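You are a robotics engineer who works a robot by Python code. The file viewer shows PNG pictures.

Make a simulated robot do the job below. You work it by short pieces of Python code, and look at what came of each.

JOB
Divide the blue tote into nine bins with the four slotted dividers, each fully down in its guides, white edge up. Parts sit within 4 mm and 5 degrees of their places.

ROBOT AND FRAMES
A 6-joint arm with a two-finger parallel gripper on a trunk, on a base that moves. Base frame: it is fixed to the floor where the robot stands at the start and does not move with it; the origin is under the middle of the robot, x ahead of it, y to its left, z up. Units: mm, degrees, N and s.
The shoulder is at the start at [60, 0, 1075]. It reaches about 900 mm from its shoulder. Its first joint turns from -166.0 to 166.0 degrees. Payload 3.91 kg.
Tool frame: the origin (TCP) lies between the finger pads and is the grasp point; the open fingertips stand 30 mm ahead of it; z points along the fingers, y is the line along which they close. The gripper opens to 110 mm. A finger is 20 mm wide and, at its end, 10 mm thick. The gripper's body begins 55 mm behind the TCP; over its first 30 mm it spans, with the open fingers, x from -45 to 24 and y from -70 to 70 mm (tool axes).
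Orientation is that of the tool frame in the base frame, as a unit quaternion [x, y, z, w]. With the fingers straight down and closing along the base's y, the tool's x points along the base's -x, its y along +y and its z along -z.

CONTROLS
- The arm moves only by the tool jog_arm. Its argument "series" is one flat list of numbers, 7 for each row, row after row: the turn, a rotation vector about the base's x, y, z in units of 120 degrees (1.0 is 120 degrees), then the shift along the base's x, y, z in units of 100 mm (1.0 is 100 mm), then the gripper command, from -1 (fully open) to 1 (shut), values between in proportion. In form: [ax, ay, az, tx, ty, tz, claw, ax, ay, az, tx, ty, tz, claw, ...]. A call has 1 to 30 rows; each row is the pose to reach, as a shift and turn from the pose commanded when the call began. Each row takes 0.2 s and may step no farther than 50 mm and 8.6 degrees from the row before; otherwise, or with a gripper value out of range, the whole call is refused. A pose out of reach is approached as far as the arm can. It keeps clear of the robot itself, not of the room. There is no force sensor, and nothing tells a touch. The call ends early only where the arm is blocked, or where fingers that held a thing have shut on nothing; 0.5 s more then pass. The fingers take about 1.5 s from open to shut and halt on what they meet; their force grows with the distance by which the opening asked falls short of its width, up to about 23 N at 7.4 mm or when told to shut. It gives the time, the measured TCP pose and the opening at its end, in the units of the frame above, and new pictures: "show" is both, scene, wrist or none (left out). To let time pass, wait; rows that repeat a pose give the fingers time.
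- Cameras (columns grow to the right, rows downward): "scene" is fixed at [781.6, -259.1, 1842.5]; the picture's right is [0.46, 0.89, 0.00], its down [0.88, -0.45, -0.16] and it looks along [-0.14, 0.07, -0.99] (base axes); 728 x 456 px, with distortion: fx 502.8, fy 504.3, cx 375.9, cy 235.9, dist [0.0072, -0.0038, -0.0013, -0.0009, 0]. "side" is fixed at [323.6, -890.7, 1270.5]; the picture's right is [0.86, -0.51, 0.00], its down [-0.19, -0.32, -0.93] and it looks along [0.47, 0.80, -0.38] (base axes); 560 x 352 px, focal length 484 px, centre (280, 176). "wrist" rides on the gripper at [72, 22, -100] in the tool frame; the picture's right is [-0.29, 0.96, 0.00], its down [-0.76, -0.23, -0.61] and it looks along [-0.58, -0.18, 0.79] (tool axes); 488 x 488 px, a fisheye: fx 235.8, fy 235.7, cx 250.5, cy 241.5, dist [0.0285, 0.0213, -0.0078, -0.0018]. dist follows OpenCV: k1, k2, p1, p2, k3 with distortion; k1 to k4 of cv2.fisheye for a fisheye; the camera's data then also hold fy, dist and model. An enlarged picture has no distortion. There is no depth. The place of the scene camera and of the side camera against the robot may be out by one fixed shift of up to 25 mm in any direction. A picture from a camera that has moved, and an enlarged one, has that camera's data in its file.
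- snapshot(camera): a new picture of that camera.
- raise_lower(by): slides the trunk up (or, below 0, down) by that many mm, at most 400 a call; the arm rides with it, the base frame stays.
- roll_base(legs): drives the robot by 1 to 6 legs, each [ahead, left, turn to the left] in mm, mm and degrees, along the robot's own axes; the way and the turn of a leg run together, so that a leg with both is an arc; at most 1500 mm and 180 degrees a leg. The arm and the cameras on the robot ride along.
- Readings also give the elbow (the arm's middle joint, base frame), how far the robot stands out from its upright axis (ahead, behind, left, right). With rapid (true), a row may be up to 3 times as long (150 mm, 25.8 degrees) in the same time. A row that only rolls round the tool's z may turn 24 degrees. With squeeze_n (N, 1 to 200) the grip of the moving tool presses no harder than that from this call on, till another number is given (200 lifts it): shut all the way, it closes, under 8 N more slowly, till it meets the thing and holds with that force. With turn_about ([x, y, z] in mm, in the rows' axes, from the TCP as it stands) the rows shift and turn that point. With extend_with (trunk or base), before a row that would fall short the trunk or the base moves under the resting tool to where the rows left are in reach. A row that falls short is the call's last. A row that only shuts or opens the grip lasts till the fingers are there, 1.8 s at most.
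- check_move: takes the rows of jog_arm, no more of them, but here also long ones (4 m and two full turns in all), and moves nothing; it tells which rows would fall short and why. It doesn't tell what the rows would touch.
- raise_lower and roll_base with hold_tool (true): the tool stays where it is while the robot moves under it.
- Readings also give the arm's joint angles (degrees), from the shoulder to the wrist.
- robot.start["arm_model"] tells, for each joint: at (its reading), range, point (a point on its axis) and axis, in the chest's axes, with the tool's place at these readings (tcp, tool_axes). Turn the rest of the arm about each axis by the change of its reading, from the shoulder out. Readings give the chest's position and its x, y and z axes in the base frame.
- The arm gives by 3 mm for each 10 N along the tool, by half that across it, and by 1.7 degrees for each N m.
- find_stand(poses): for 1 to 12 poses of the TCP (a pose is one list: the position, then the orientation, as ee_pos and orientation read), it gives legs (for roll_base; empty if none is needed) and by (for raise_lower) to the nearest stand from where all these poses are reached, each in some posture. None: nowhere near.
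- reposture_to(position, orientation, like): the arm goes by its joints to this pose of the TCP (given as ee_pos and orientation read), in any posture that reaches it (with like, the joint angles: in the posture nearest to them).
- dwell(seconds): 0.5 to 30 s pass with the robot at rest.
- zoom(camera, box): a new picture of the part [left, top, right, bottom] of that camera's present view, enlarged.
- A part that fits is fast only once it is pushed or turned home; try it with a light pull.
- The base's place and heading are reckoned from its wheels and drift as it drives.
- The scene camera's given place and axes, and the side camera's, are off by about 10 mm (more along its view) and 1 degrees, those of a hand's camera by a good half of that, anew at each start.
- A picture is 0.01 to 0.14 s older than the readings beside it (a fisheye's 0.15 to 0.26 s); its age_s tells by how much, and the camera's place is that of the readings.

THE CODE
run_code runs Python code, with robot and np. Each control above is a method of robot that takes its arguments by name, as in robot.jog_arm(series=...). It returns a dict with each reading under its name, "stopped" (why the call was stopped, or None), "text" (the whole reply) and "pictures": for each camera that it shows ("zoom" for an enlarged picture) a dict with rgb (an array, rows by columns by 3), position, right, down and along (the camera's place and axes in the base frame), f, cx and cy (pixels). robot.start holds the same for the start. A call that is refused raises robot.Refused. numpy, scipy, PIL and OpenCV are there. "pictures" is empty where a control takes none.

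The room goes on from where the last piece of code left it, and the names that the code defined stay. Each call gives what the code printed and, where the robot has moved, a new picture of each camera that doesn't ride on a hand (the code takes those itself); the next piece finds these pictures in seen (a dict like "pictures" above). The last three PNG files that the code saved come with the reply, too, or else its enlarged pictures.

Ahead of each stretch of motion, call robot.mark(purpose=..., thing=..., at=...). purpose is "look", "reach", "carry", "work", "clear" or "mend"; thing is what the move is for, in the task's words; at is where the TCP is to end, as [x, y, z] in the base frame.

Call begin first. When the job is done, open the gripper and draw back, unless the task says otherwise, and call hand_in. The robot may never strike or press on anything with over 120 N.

Request:
begin()

```text
The code runs in /workdir/runs/start0.
t: 0.0
ee_pos: [292.4, -268.0, 1140.4]
orientation: [0.0, 1.0, 0.001, 0.0]
finger_gap: 110.1
joint angles: [49.2, 9.7, 0.0, 91.3, 0.0, 79.0, -49.2]
elbow: [82.1, -23.8, 1441.7]
trunk travel left (down, up): [-515.0, 75.0]
robot x, y, heading: [3.9, 2.2, 0.1]
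stands out: [347.0, 296.0, 296.0, 339.0]
chest position: [-0.3, -0.2, 1075.8]
chest axes: [[1.0, 0.0, -0.0001], [0.0, 1.0, 0.0], [0.0001, 0.0, 1.0]]
at 0 s; pictures: scene, side
```

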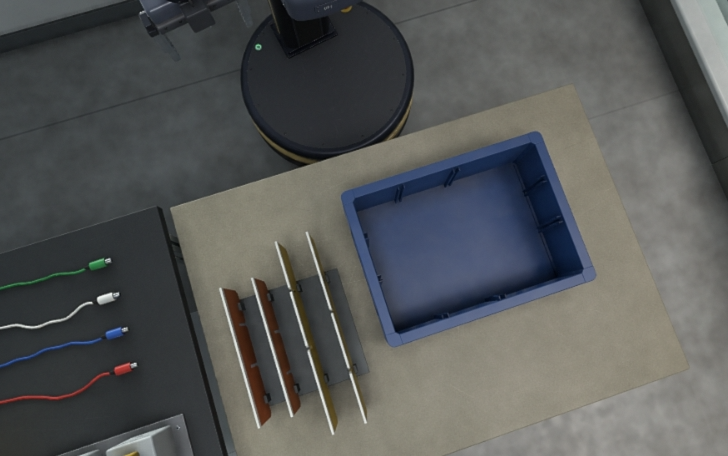

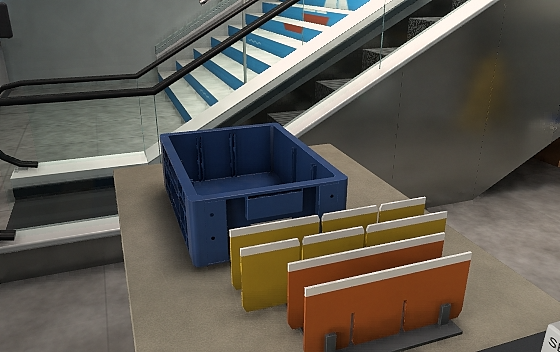

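```python
import json, os
from PIL import Image
print({k:(v if k not in('pictures','text') else None) for k,v in robot.start.items()})
for c,p in robot.start['pictures'].items():
    print(c,{k:(v if k!='rgb' else v.shape) for k,v in p.items()})
z1=robot.zoom(camera='scene',box=[200,210,400,450])
z2=robot.zoom(camera='scene',box=[330,110,610,360])
z3=robot.zoom(camera='side',box=[210,180,490,352])
for z in (z1,z2,z3):
    print(z['text']); print({k:(v if k!='rgb' else v.shape) for k,v in z['pictures']['zoom'].items()})
```

```text
{'stopped': None, 'text': None, 't': 0.0, 'ee_pos': [292.4, -268.0, 1140.4], 'orientation': [0.0, 1.0, 0.001, 0.0], 'finger_gap': 110.1, 'joint angles': [49.2, 9.7, 0.0, 91.3, 0.0, 79.0, -49.2], 'elbow': [82.1, -23.8, 1441.7], 'trunk travel left (down, up)': [-515.0, 75.0], 'robot x, y, heading': [3.9, 2.2, 0.1], 'stands out': [347.0, 296.0, 296.0, 339.0], 'chest position': [-0.3, -0.2, 1075.8], 'chest axes': [[1.0, 0.0, -0.0001], [0.0, 1.0, 0.0], [0.0001, 0.0, 1.0]], 'pictures': None, 'arm_model': {'at': [49.2, 9.66, 0.0, 91.31, 0.0, 79.03, -49.2], 'range': [[-164.0, 164.0], [-84.0, 118.0], [0.0, 0.0], [2.0, 152.0], [-164.0, 164.0], [-115.0, 115.0], [-172.0, 172.0]], 'point': [[59.9, 0.0, -165.5], [59.9, 0.0, 0.2], [71.8, -13.8, 107.8], [80.4, -23.8, 364.0], [145.7, -99.4, 314.1], [292.2, -269.2, 270.7], [292.2, -269.2, 200.7]], 'axis': [[0.0001, 0.0, -1.0], [0.757, 0.6535, 0.0001], [0.0, 0.0, 0.0], [0.757, 0.6535, 0.0001], [0.6415, -0.7431, -0.1902], [0.7569, 0.6535, 0.0], [0.0001, -0.0001, -1.0]], 'slides': [False, False, False, False, False, False, False], 'tcp': [292.3, -269.2, 65.7], 'tool_axes': [[-1.0, -0.0001, -0.0001], [-0.0001, 1.0, -0.0001], [0.0001, -0.0001, -1.0]]}}
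scene {'position': array([ 781.6, -259.1, 1842.5]), 'right': array([0.4598, 0.888 , 0.    ]), 'down': array([ 0.877 , -0.454 , -0.1575]), 'along': array([-0.1399,  0.0724, -0.9875]), 'f': 502.8, 'cx': 375.9, 'cy': 235.9, 'fy': 504.3, 'dist': array([ 0.0072, -0.0038, -0.0013, -0.0009,  0.    ]), 'model': 'radial', 'age_s': 0.103, 'rgb': (456, 728, 3)}
wrist {'position': array([ 221.2, -249.5, 1241.4]), 'right': array([ 2.888e-01,  9.574e-01, -2.000e-04]), 'down': array([ 0.7609, -0.2294,  0.607 ]), 'along': array([ 0.5811, -0.1754, -0.7947]), 'f': 235.8, 'cx': 250.5, 'cy': 241.5, 'fy': 235.7, 'dist': array([ 0.0285,  0.0213, -0.0078, -0.0018]), 'model': 'fisheye', 'age_s': 0.215, 'rgb': (488, 488, 3)}
side {'position': array([ 323.6, -890.7, 1270.5]), 'right': array([ 0.8594, -0.5113,  0.    ]), 'down': array([-0.1931, -0.3245, -0.926 ]), 'along': array([ 0.4734,  0.7958, -0.3776]), 'f': 483.6, 'cx': 280.0, 'cy': 176.0, 'age_s': 0.094, 'rgb': (352, 560, 3)}
1.89 times; it has an f, cx and cy of its own
{'position': array([ 781.6, -259.1, 1842.5]), 'right': array([0.4598, 0.888 , 0.    ]), 'down': array([ 0.877 , -0.454 , -0.1575]), 'along': array([-0.1399,  0.0724, -0.9875]), 'f': 952.5, 'cx': 507.3, 'cy': 48.8, 'age_s': 0.103, 'rgb': (453, 728, 3)}
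1.82 times; it has an f, cx and cy of its own
{'position': array([ 781.6, -259.1, 1842.5]), 'right': array([0.4598, 0.888 , 0.    ]), 'down': array([ 0.877 , -0.454 , -0.1575]), 'along': array([-0.1399,  0.0724, -0.9875]), 'f': 914.7, 'cx': 192.7, 'cy': 228.0, 'age_s': 0.103, 'rgb': (453, 728, 3)}
2.00 times; it has an f, cx and cy of its own
{'position': array([ 323.6, -890.7, 1270.5]), 'right': array([ 0.8594, -0.5113,  0.    ]), 'down': array([-0.1931, -0.3245, -0.926 ]), 'along': array([ 0.4734,  0.7958, -0.3776]), 'f': 967.1, 'cx': 140.0, 'cy': 0.0, 'age_s': 0.094, 'rgb': (352, 560, 3)}
at 0 s; pictures: 002_zoom.png, 003_zoom.png, 004_zoom.png
```

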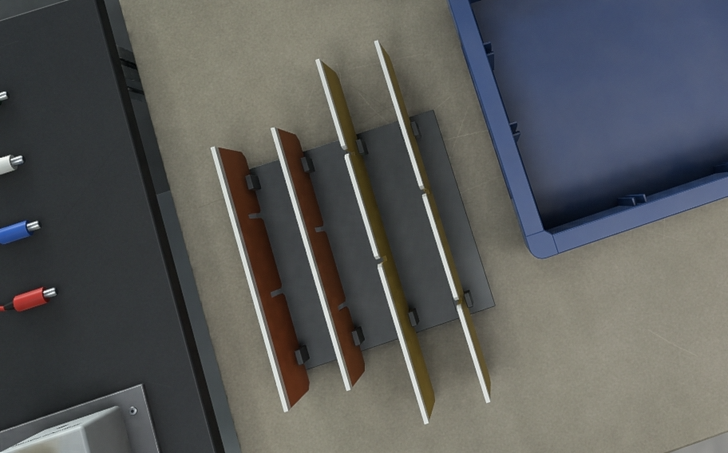

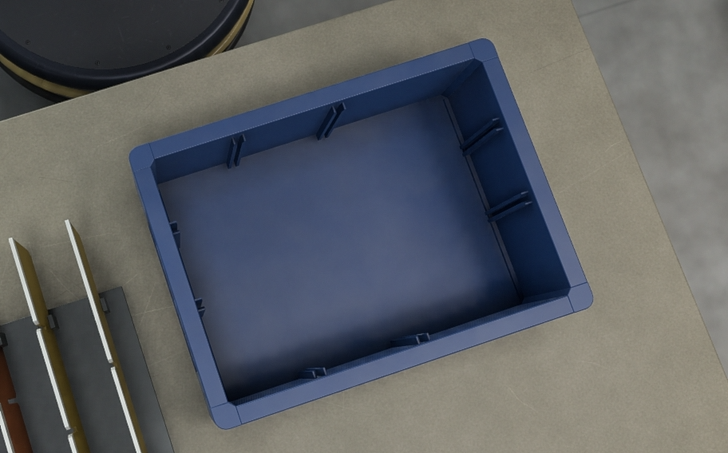

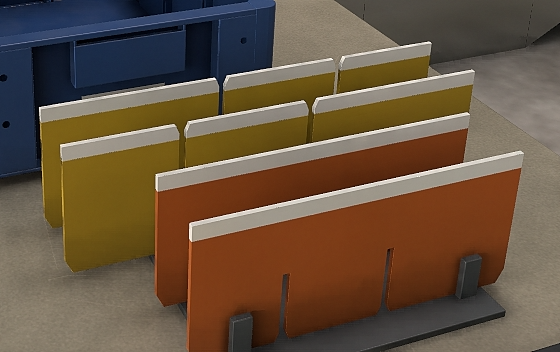

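```python
import cv2
def save(p,name,scale=1):
    im=Image.fromarray(p['rgb'] if isinstance(p,dict) else p)
    if scale!=1: im=im.resize((int(im.width*scale),int(im.height*scale)),Image.BICUBIC)
    im.save(name)
def Z(cam,box):
    return robot.zoom(camera=cam,box=box)['pictures']['zoom']
w0=robot.snapshot(camera='wrist')['pictures']['wrist']
save(w0,'w0.png',2)
sA=Z('side',[150,110,360,280]); save(sA,'sA.png',2)
sB=Z('side',[215,185,485,352]); save(sB,'sB.png',2)
print(sA['f'],sB['f'])
```

```text
1001.2 1002.9
at 0 s; pictures: w0.png, sA.png, sB.png
```

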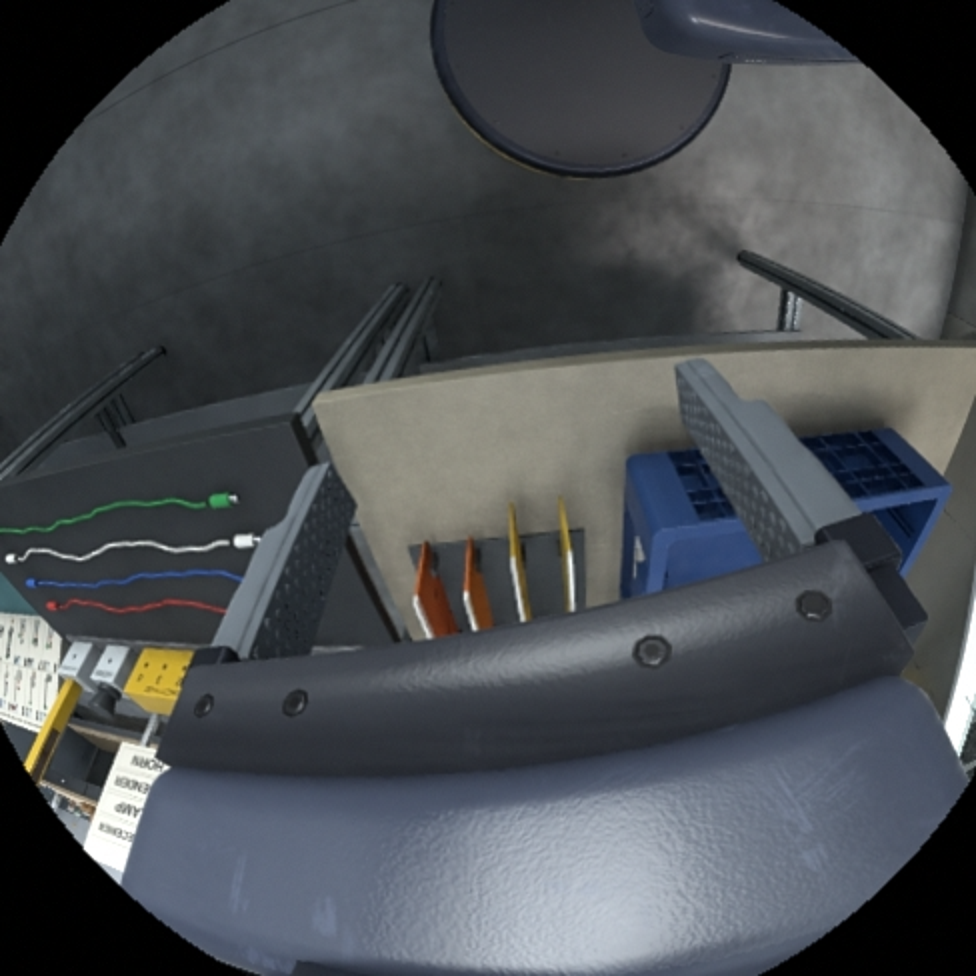

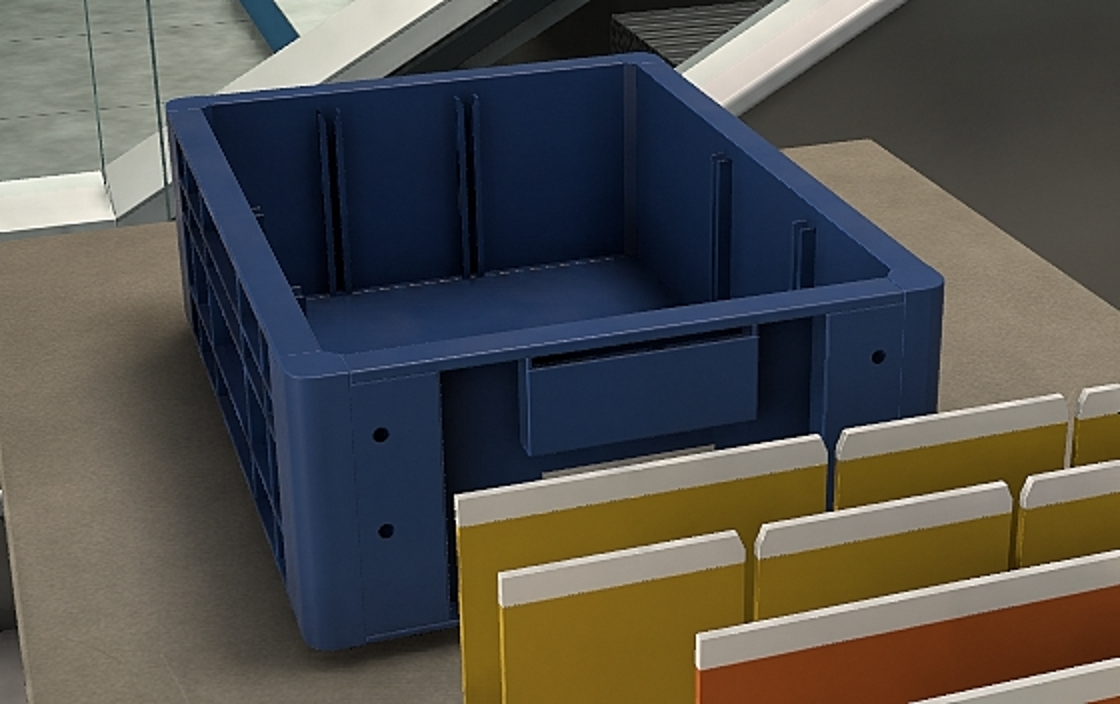

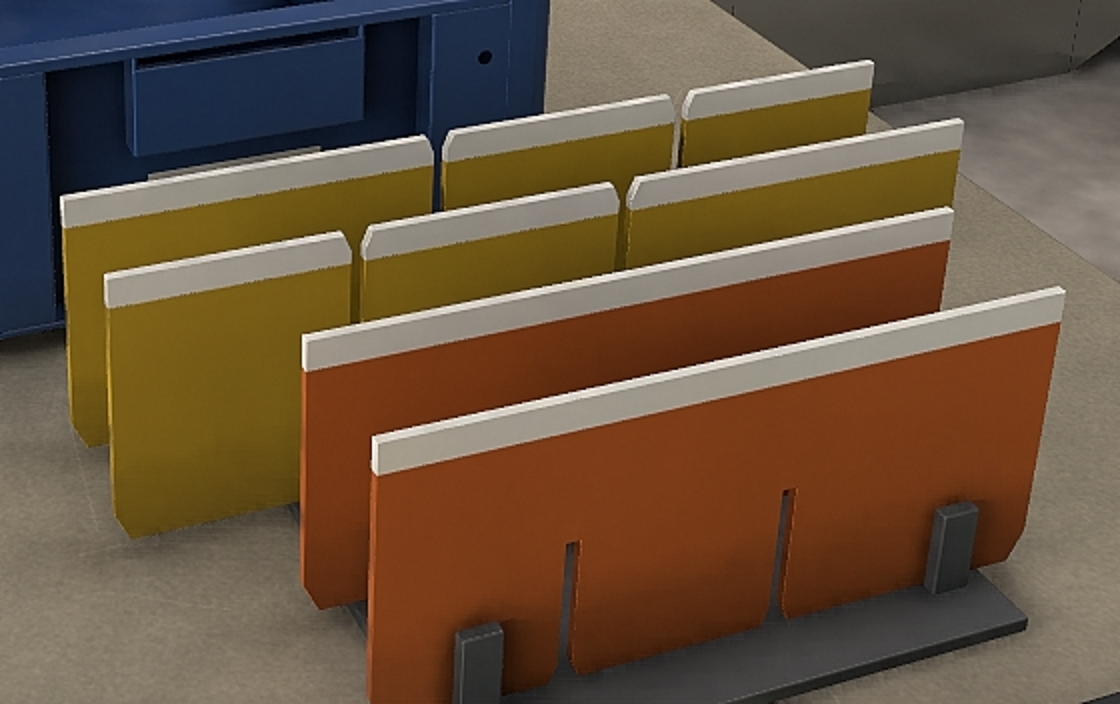

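```python
def Rcam(p): return np.array([p['right'],p['down'],p['along']],float)
def ray(p,uv):
    u,v=uv
    fx=p['f']; fy=p.get('fy',fx) or fx
    if p.get('model')=='fisheye':
        K=np.array([[fx,0,p['cx']],[0,fy,p['cy']],[0,0,1]])
        x,y=cv2.fisheye.undistortPoints(np.array([[[u,v]]],float),K,np.array(p['dist'],float))[0,0]
    elif p.get('model')=='radial':
        K=np.array([[fx,0,p['cx']],[0,fy,p['cy']],[0,0,1]])
        x,y=cv2.undistortPoints(np.array([[[u,v]]],float),K,np.array(p['dist'],float))[0,0]
    else:
        x=(u-p['cx'])/fx; y=(v-p['cy'])/fy
    d=Rcam(p).T@np.array([x,y,1.]); return np.array(p['position'],float),d/np.linalg.norm(d)
def onz(p,uv,z):
    o,d=ray(p,uv); return o+d*(z-o[2])/d[2]
def tri(*obs):
    A=np.zeros((3,3));b=np.zeros(3);rs=[]
    for p,uv in obs:
        o,d=ray(p,uv); M=np.eye(3)-np.outer(d,d); A+=M;b+=M@o; rs.append((o,M))
    X=np.linalg.solve(A,b)
    return X,[float(np.linalg.norm(M@(X-o))) for o,M in rs]
np.set_printoptions(precision=2,suppress=True,linewidth=160)
sc1=Z('scene',[205,220,385,333]); save(sc1,'sc1.png',2)
sc2=Z('scene',[220,330,400,443]); save(sc2,'sc2.png',2)
print(sc1['f'],sc1['cx'],sc1['cy'],sc1['rgb'].shape)
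```

```text
2022.4 688.6 63.8 (453, 728, 3)
at 0 s; pictures: sc1.png, sc2.png
```

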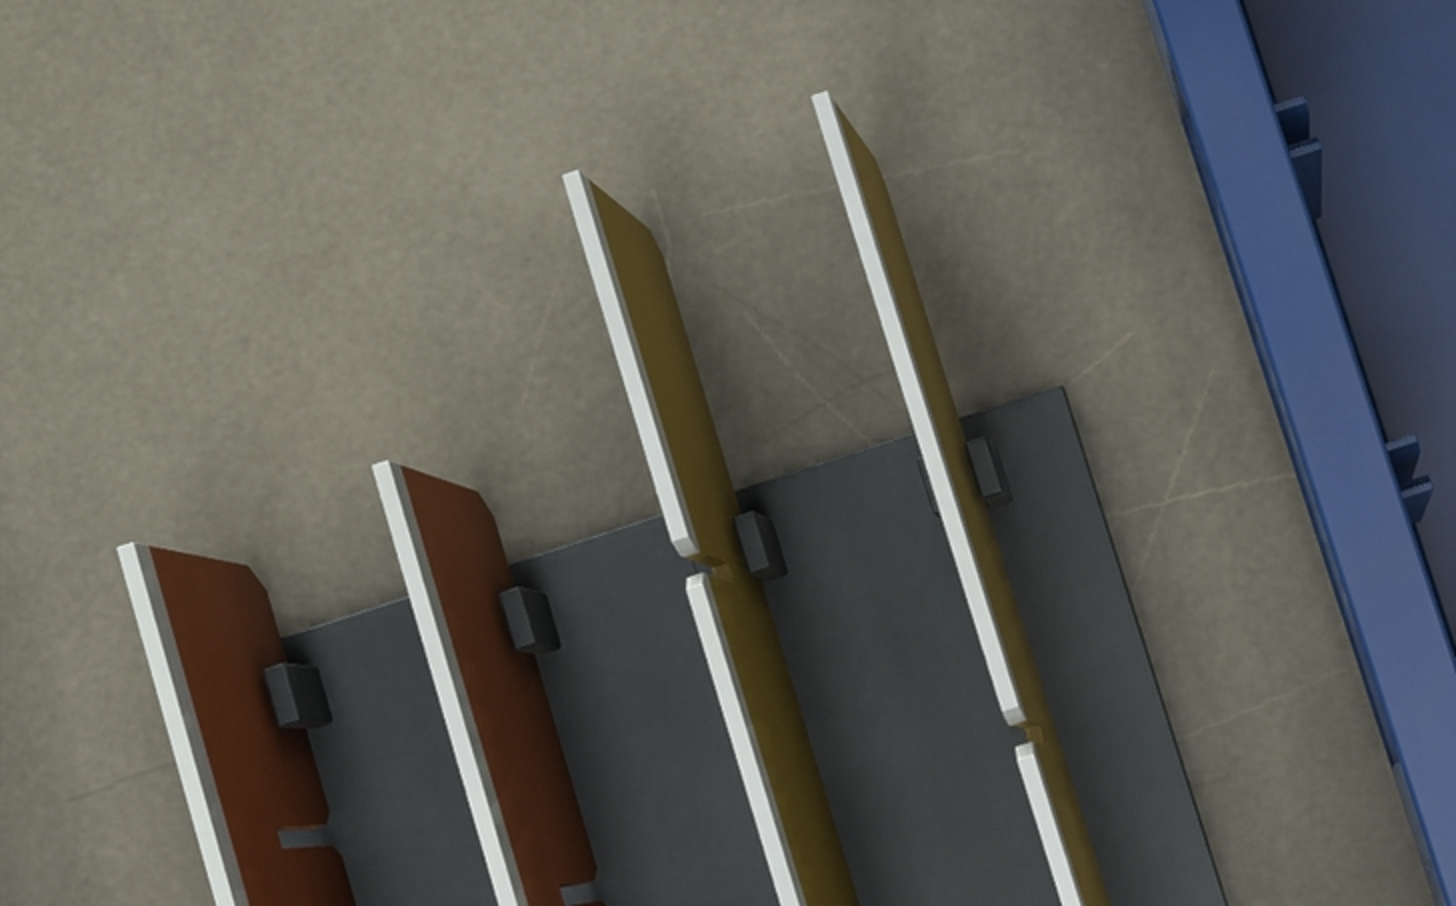

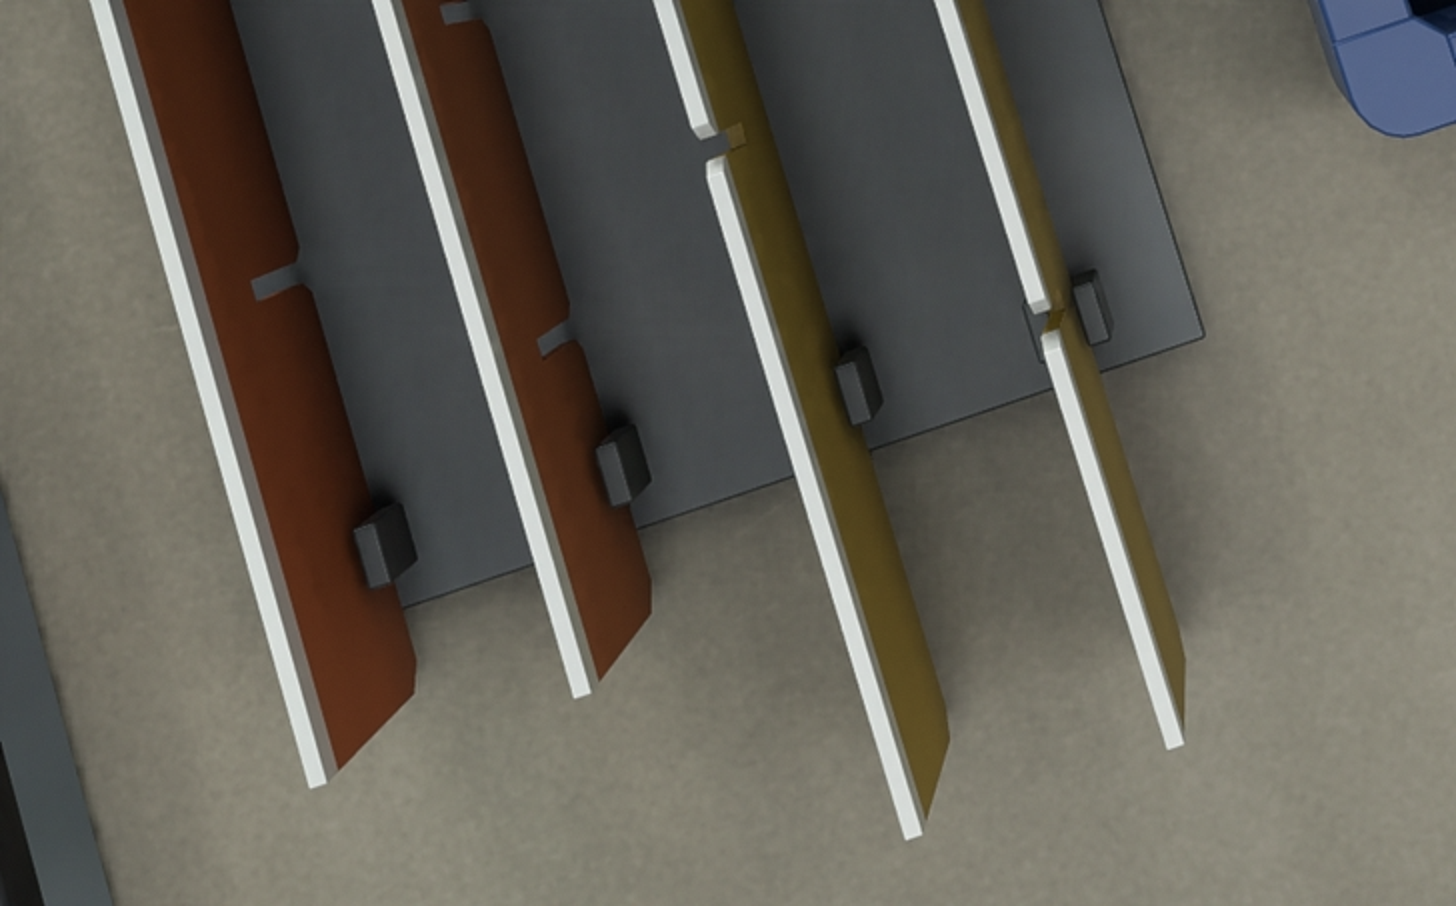

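```python
st1=Z('scene',[335,150,495,250]); save(st1,'st1.png',2)
st2=Z('scene',[445,125,605,225]); save(st2,'st2.png',2)
st3=Z('scene',[455,210,615,310]); save(st3,'st3.png',2)
st4=Z('scene',[345,250,505,350]);
```

```text
at 0 s; pictures: st1.png, st2.png, st3.png
```

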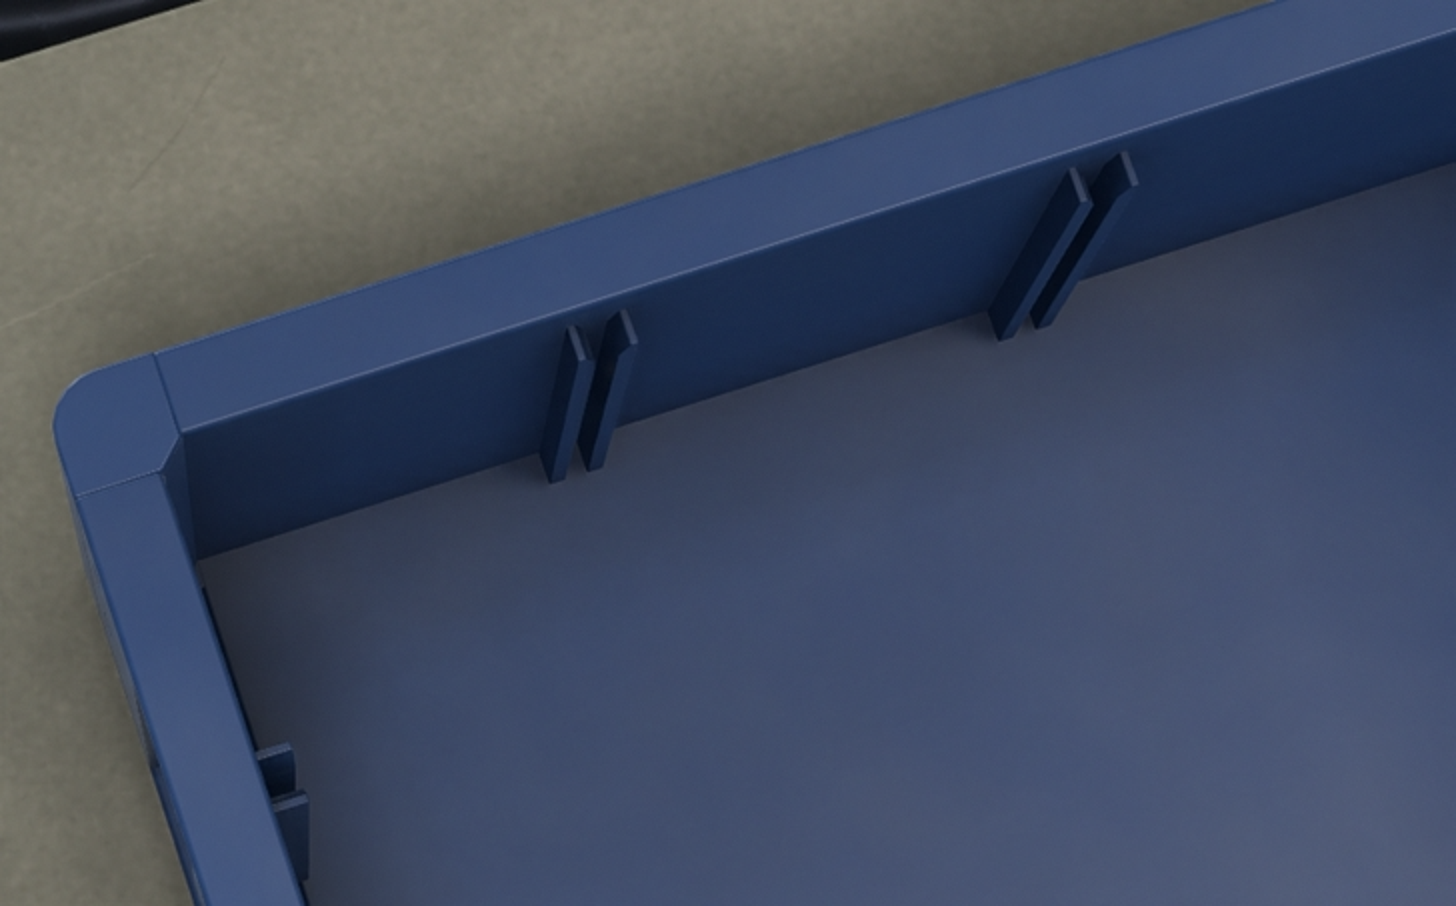

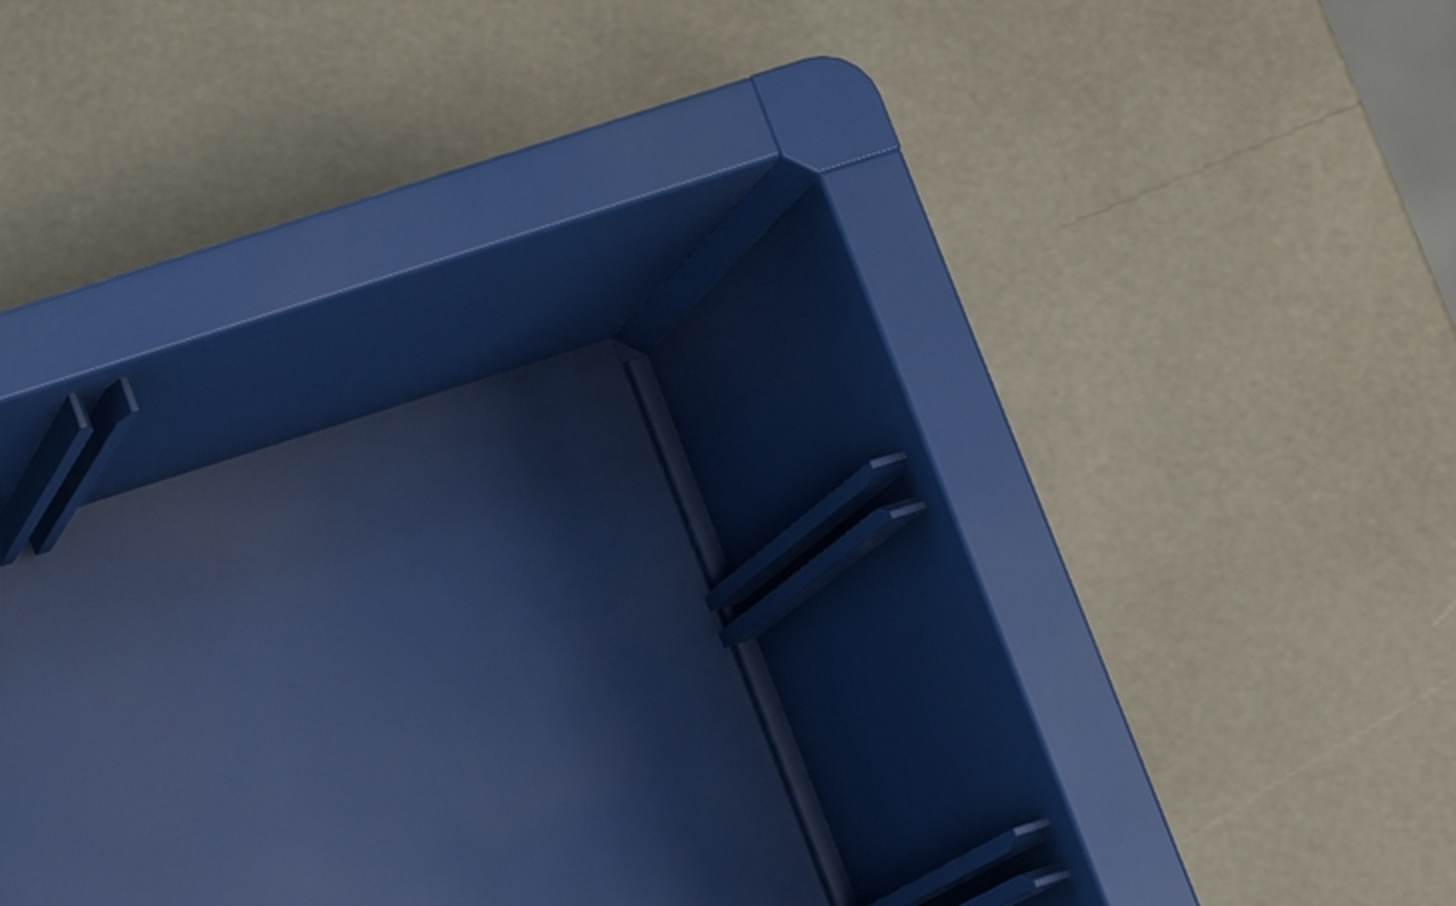

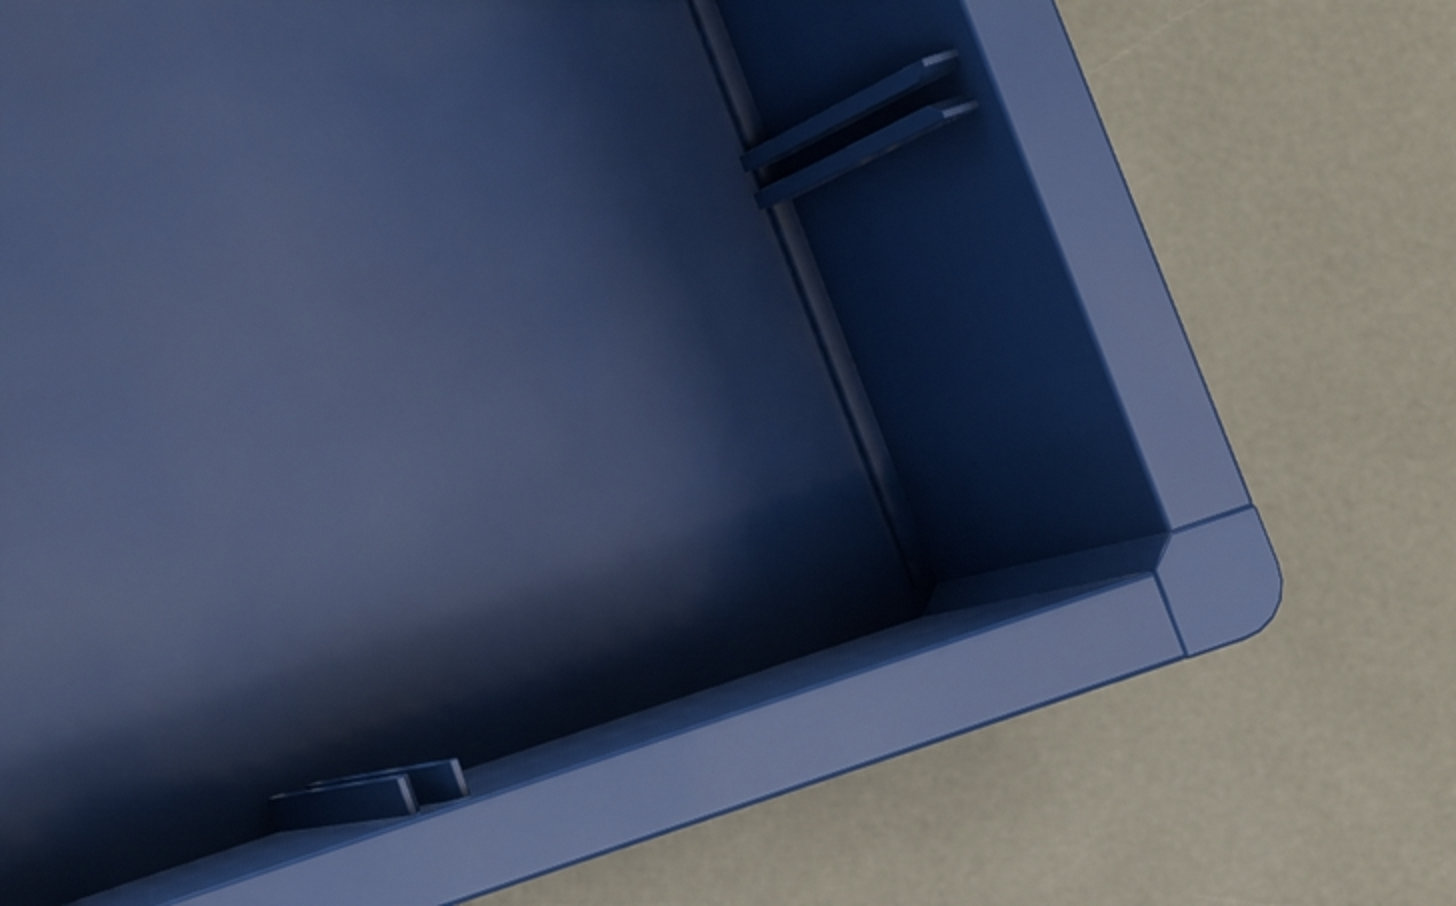

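```python
save(st4,'st4.png',2)
sg=Z('scene',[120,0,280,100]); save(sg,'sg.png',2)
```

```text
at 0 s; pictures: st4.png, sg.png
```

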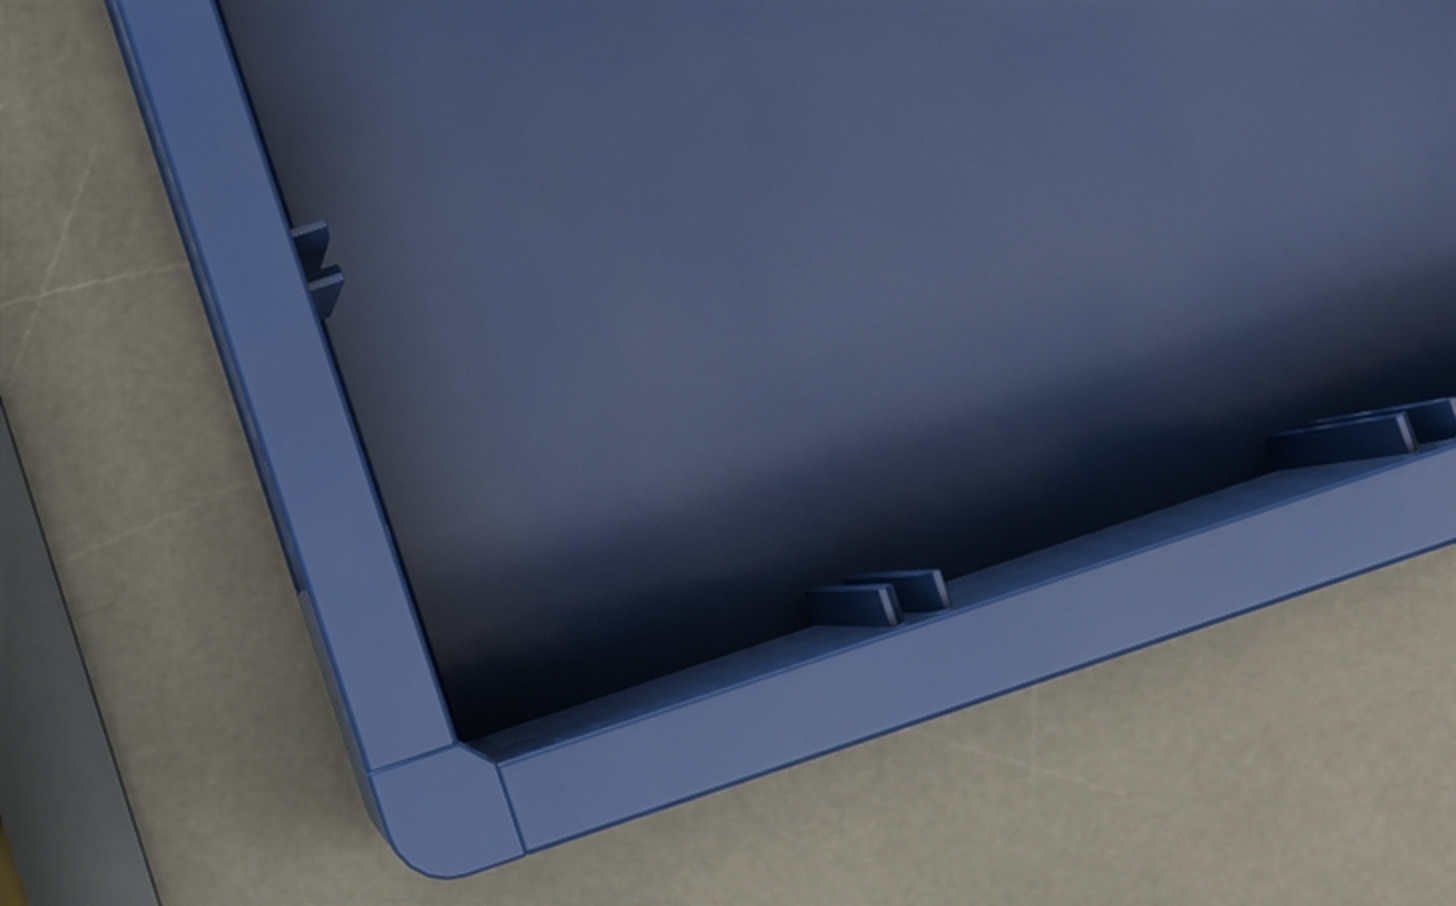

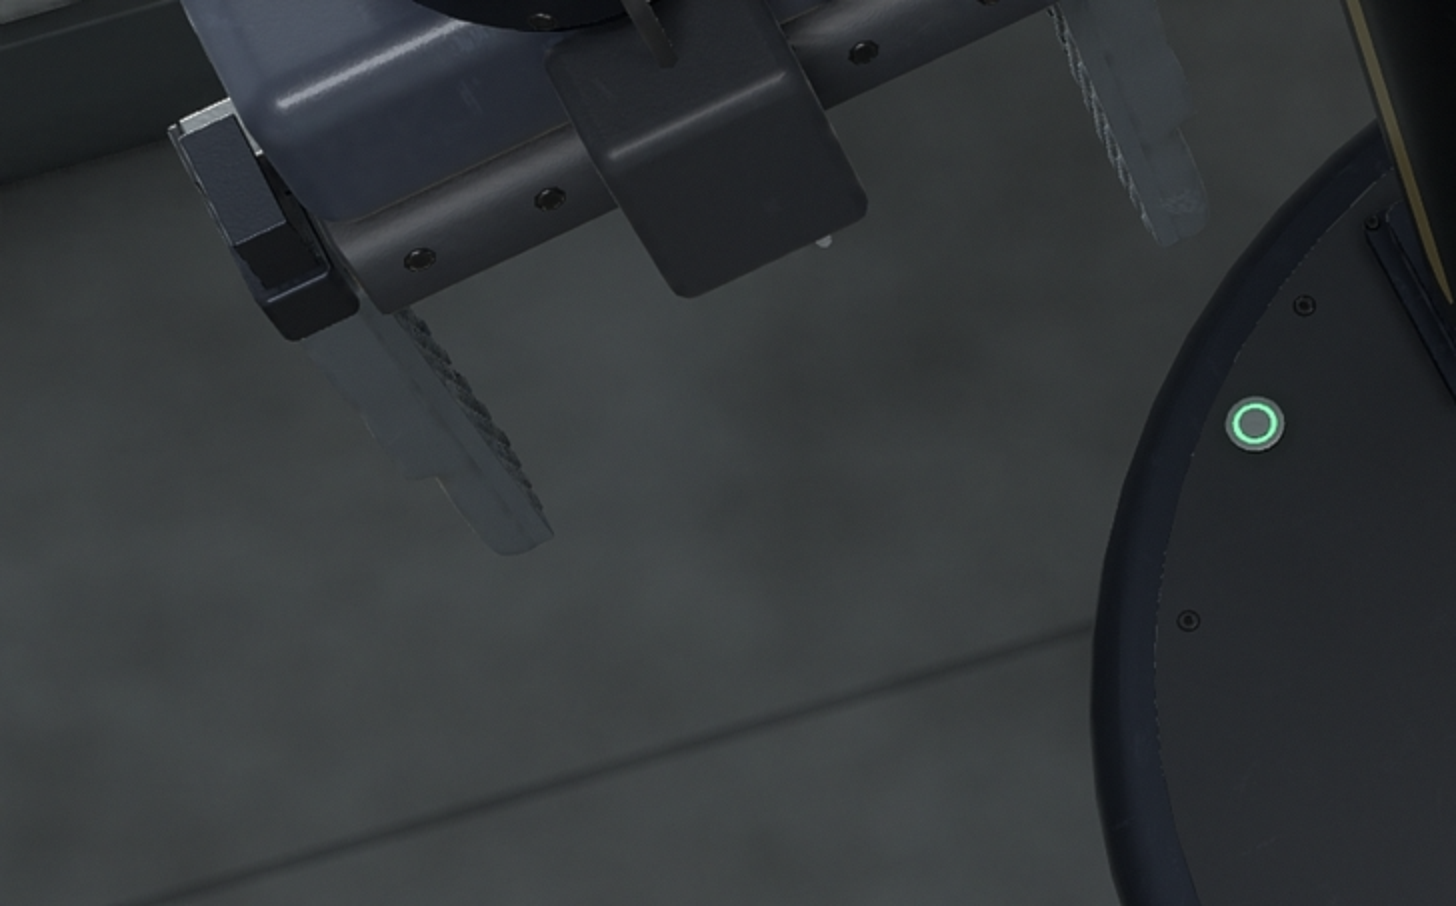

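```python
h=lambda u,v,s=2:(u/s,v/s)
D={'Y1n':[(sc1,h(820,94)),(sB,h(62,196))],'Y2n':[(sc1,h(571,173)),(sB,h(106,273))],'O1n':[(sc1,h(380,463)),(sB,h(304,335))],'O2n':[(sc1,h(125,545)),(sB,h(375,436))],
'Y1f':[(sc2,h(1175,746)),(sB,h(871,61))],'Y2f':[(sc2,h(914,837)),(sB,h(960,119))],'O1f':[(sc2,h(583,695)),(sB,h(950,207))],'O2f':[(sc2,h(318,786)),(sB,h(1061,288))],
'Ta':[(st1,h(77,497)),(sA,h(351,373))],'Tb':[(st4,h(370,772)),(sA,h(905,291))],'Tc':[(st3,h(1171,532)),(sA,h(625,64))],'Td':[(st2,h(820,173)),(sA,h(213,106))],
'g1':[(st2,h(872,462)),(sA,h(319,113))],'g2':[(st2,h(891,514)),(sA,h(340,111))],'g3':[(st3,h(924,61)),(sA,h(459,99))],'g4':[(st3,h(943,114)),(sA,h(478,97))]}
P={}
for k,o in D.items():
    P[k],e=tri(*o); print(k,P[k],np.array(e))
for d in ['Y1','Y2','O1','O2']:
    v=P[d+'f']-P[d+'n']; print(d,np.linalg.norm(v),np.degrees(np.arctan2(v[1],v[0])),(P[d+'f']+P[d+'n'])/2)
print(onz(sg,h(553,535),1110.4),onz(sg,h(1160,245),1110.4))
```

```text
Y1n [ 585.84 -302.37  923.24] [0.53 0.53]
Y2n [ 575.47 -360.77  924.08] [0.34 0.34]
O1n [ 614.19 -427.25  923.45] [1.88 1.88]
O2n [ 603.79 -485.58  924.21] [2.91 2.91]
Y1f [ 936.81 -359.13  916.79] [1.27 1.27]
Y2f [ 926.68 -417.47  917.04] [2.4 2.4]
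O1f [ 866.02 -467.66  918.29] [3.31 3.31]
O2f [ 855.83 -526.32  918.13] [4.51 4.51]
Ta [ 577.92 -220.59  941.31] [2.58 2.58]
Tb [ 819.35 -259.36  937.7 ] [0.72 0.72]
Tc [884.29 108.89 938.12] [6.35 6.35]
Td [643.9  146.86 941.61] [7.35 7.35]
g1 [699.7  129.76 932.64] [6.18 6.18]
g2 [711.14 127.57 932.56] [6.36 6.36]
g3 [779.69 117.04 931.23] [6.2 6.2]
g4 [790.8  114.93 931.17] [6.11 6.11]
Y1 355.5895146765497 -9.185500044033832 [ 761.32 -330.75  920.01]
Y2 355.8202267354498 -9.169968232706356 [ 751.08 -389.12  920.56]
O1 255.1058094219809 -9.117068091890149 [ 740.11 -447.45  920.87]
O2 255.3850897448831 -9.181654479309254 [ 729.81 -505.95  921.17]
[ 291.87 -347.26 1110.4 ] [ 290.87 -232.08 1110.4 ]
at 0 s; pictures: none, as the robot has not moved
```

```python
sc=robot.start['pictures']['scene']; sd=robot.start['pictures']['side']
print('table corner NL',tri((sc,(573,85)),(sd,(113,168))))
print('table corner FL',tri((sc,(689,368)),(sA,h(868,139))))
print('table corner NR',tri((sc,(171,207)),(w0,h(314,401))))
for uv in [(171,207),(573,85),(689,368)]: print(onz(sc,uv,790))
for uv in [(437,280),(400,287),(742,258),(790,292),(420,322)]: print('foot',onz(w0,h(*uv),40))
for uv in [(432,20),(480,135),(590,175),(700,125),(728,65)]: print('base',onz(w0,h(*uv),280))
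for uv in [(241,75),(413,75),(325,157)]: print('base',onz(sc,uv,280))
print('rack corner',tri((sc2,h(1204,336)),(sB,h(1027,620))))
print('Y2 bottom chamfer top',tri((sc1,h(651,230)),(sB,h(119,515))))
print('O2 bottom chamfer top far',tri((sc2,h(415,692)),(sB,h(1024,530))))
from scipy.spatial.transform import Rotation as Rot
R0=Rot.from_quat([0,1,0,0])
def ori(yaw): return Rot.from_euler('z',yaw,degrees=True)*R0
poses=[]
for x,y,yaw in [(761,-331,-9),(730,-506,-9),(690,-50,81),(770,-62,-99),(735,-30,-9),(718,-135,171)]:
    for z in (915,1090): poses.append([x,y,z]+list(ori(yaw).as_quat()))
print(robot.find_stand(poses=poses)['text'])
wz=Z('wrist',[120,100,440,220]); save(wz,'wz.png',2)
```

```text
table corner NL (array([545.33, 344.39, 815.76]), [5.840240358077056, 5.840240358076999])
table corner FL (array([1167.99,  247.72,  803.22]), [7.59045433338655, 7.590454333386249])
table corner NR (array([ 379.73, -532.49,  783.4 ]), [11.574902058553029, 11.574902058553095])
[ 376.31 -541.72  790.  ]
[533.64 362.7  790.  ]
[1166.77  258.79  790.  ]
foot [ 433.91 -482.99   40.  ]
foot [ 419.72 -579.87   40.  ]
foot [568.4 308.9  40. ]
foot [689.11 453.52  40.  ]
foot [ 526.7 -564.8   40. ]
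base [ -99.23 -280.63  280.  ]
base [ 143.47 -266.46  280.  ]
base [271.94 -89.48 280.  ]
base [213.88 147.28 280.  ]
base [101.02 231.92 280.  ]
base [-121.54 -293.66  280.  ]
base [139.37 211.81 280.  ]
base [ 256.73 -172.19  280.  ]
rack corner (array([ 932.81, -388.49,  660.68]), [74.84951773070364, 74.84951773070375])
Y2 bottom chamfer top (array([ 576.52, -360.41,  825.18]), [0.4381726023456282, 0.43817260234555117])
O2 bottom chamfer top far (array([ 856.14, -526.38,  818.54]), [3.1862608232006333, 3.1862608232004757])
legs: [[300.0, -150.0, 0.0]]
by: 0.0
at 0 s; pictures: scene, side, wz.png
```

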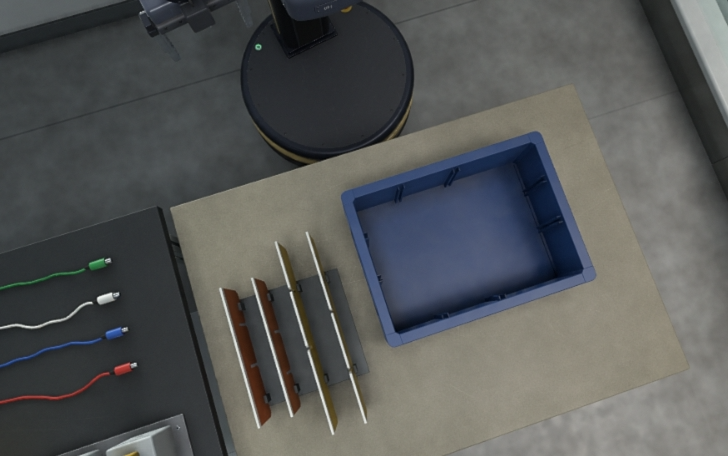

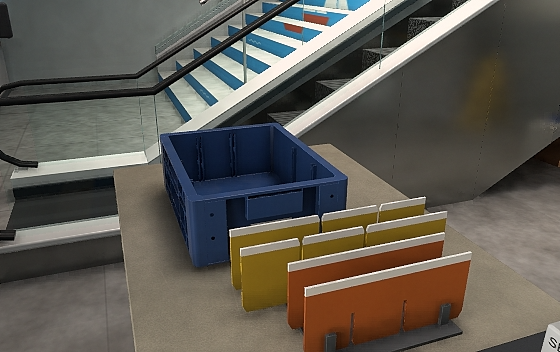

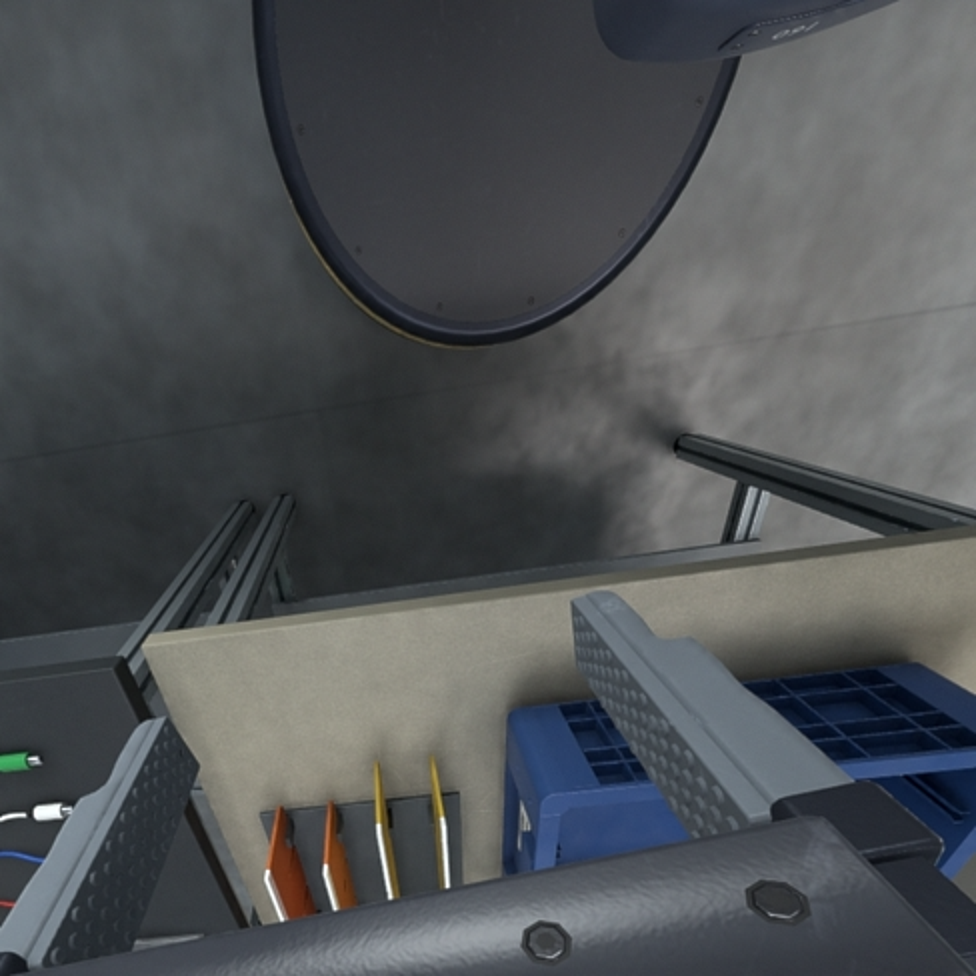

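```python
robot.mark(purpose='reach',thing='first long (yellow) slotted divider',at=[761,-315,905])
r=robot.roll_base(legs=[[180,-185,0]])
print(r['text'])
w1=robot.snapshot(camera='wrist'); print(w1['text']); w1=w1['pictures']['wrist']; save(w1,'w1.png',2)
print({k:v for k,v in w1.items() if k!='rgb'})
```

```text
t: 2.0
ee_pos: [468.5, -454.1, 1140.7]
orientation: [0.0, 1.0, 0.001, 0.0]
finger_gap: 110.1
joint angles: [49.2, 9.7, 0.0, 91.3, 0.0, 79.0, -49.2]
elbow: [256.8, -211.0, 1441.6]
trunk travel left (down, up): [-515.0, 75.0]
robot x, y, heading: [175.3, -184.8, -0.1]
stands out: [347.0, 296.0, 296.0, 339.0]
chest position: [177.5, -184.2, 1075.1]
chest axes: [[1.0, -0.0005, 0.0001], [0.0005, 1.0, -0.0002], [-0.0001, 0.0002, 1.0]]
taken
{'position': array([ 397.2, -433.6, 1241.4]), 'right': array([ 0.29,  0.96, -0.  ]), 'down': array([ 0.76, -0.23,  0.61]), 'along': array([ 0.58, -0.18, -0.79]), 'f': 235.8, 'cx': 250.5, 'cy': 241.5, 'fy': 235.7, 'dist': array([ 0.03,  0.02, -0.01, -0.  ]), 'model': 'fisheye', 'age_s': 0.212}
at 2 s; pictures: scene, side, w1.png
```

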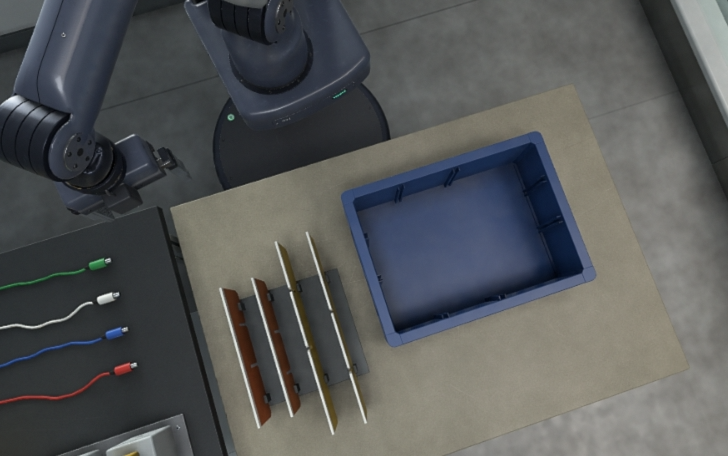

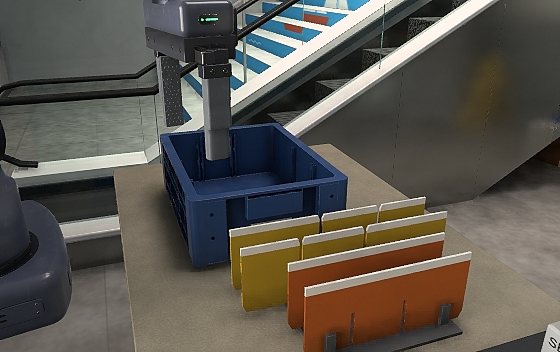

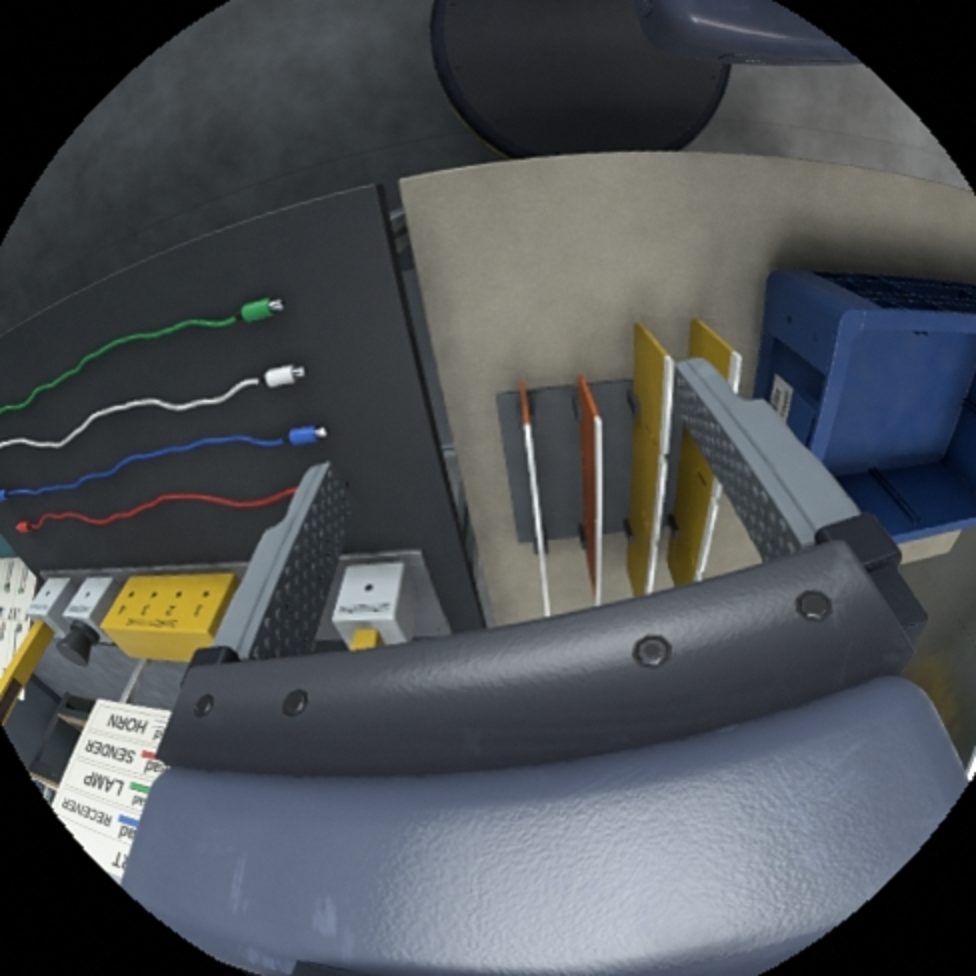

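```python
r1=r
g1s=Z('side',[100,0,370,170]); save(g1s,'g1s.png',2)
g1c=Z('scene',[50,125,210,225]); save(g1c,'g1c.png',2)
w1z=Z('wrist',[240,120,440,320]); save(w1z,'w1z.png',2)
np.set_printoptions(precision=4)
print({k:v for k,v in w1z.items() if k!='rgb'}); print({k:v for k,v in w1.items() if k!='rgb'})
np.set_printoptions(precision=2)
```

```text
{'position': array([ 397.2, -433.6, 1241.4]), 'right': array([ 0.2902,  0.957 , -0.0005]), 'down': array([ 0.7599, -0.2302,  0.6078]), 'along': array([ 0.5816, -0.1767, -0.7941]), 'f': 420.2, 'cx': 20.1, 'cy': 302.9, 'age_s': 0.212}
{'position': array([ 397.2, -433.6, 1241.4]), 'right': array([ 0.2902,  0.957 , -0.0005]), 'down': array([ 0.7599, -0.2302,  0.6078]), 'along': array([ 0.5816, -0.1767, -0.7941]), 'f': 235.8, 'cx': 250.5, 'cy': 241.5, 'fy': 235.7, 'dist': array([ 0.0285,  0.0213, -0.0078, -0.0018]), 'model': 'fisheye', 'age_s': 0.212}
at 2 s; pictures: g1s.png, g1c.png, w1z.png
```

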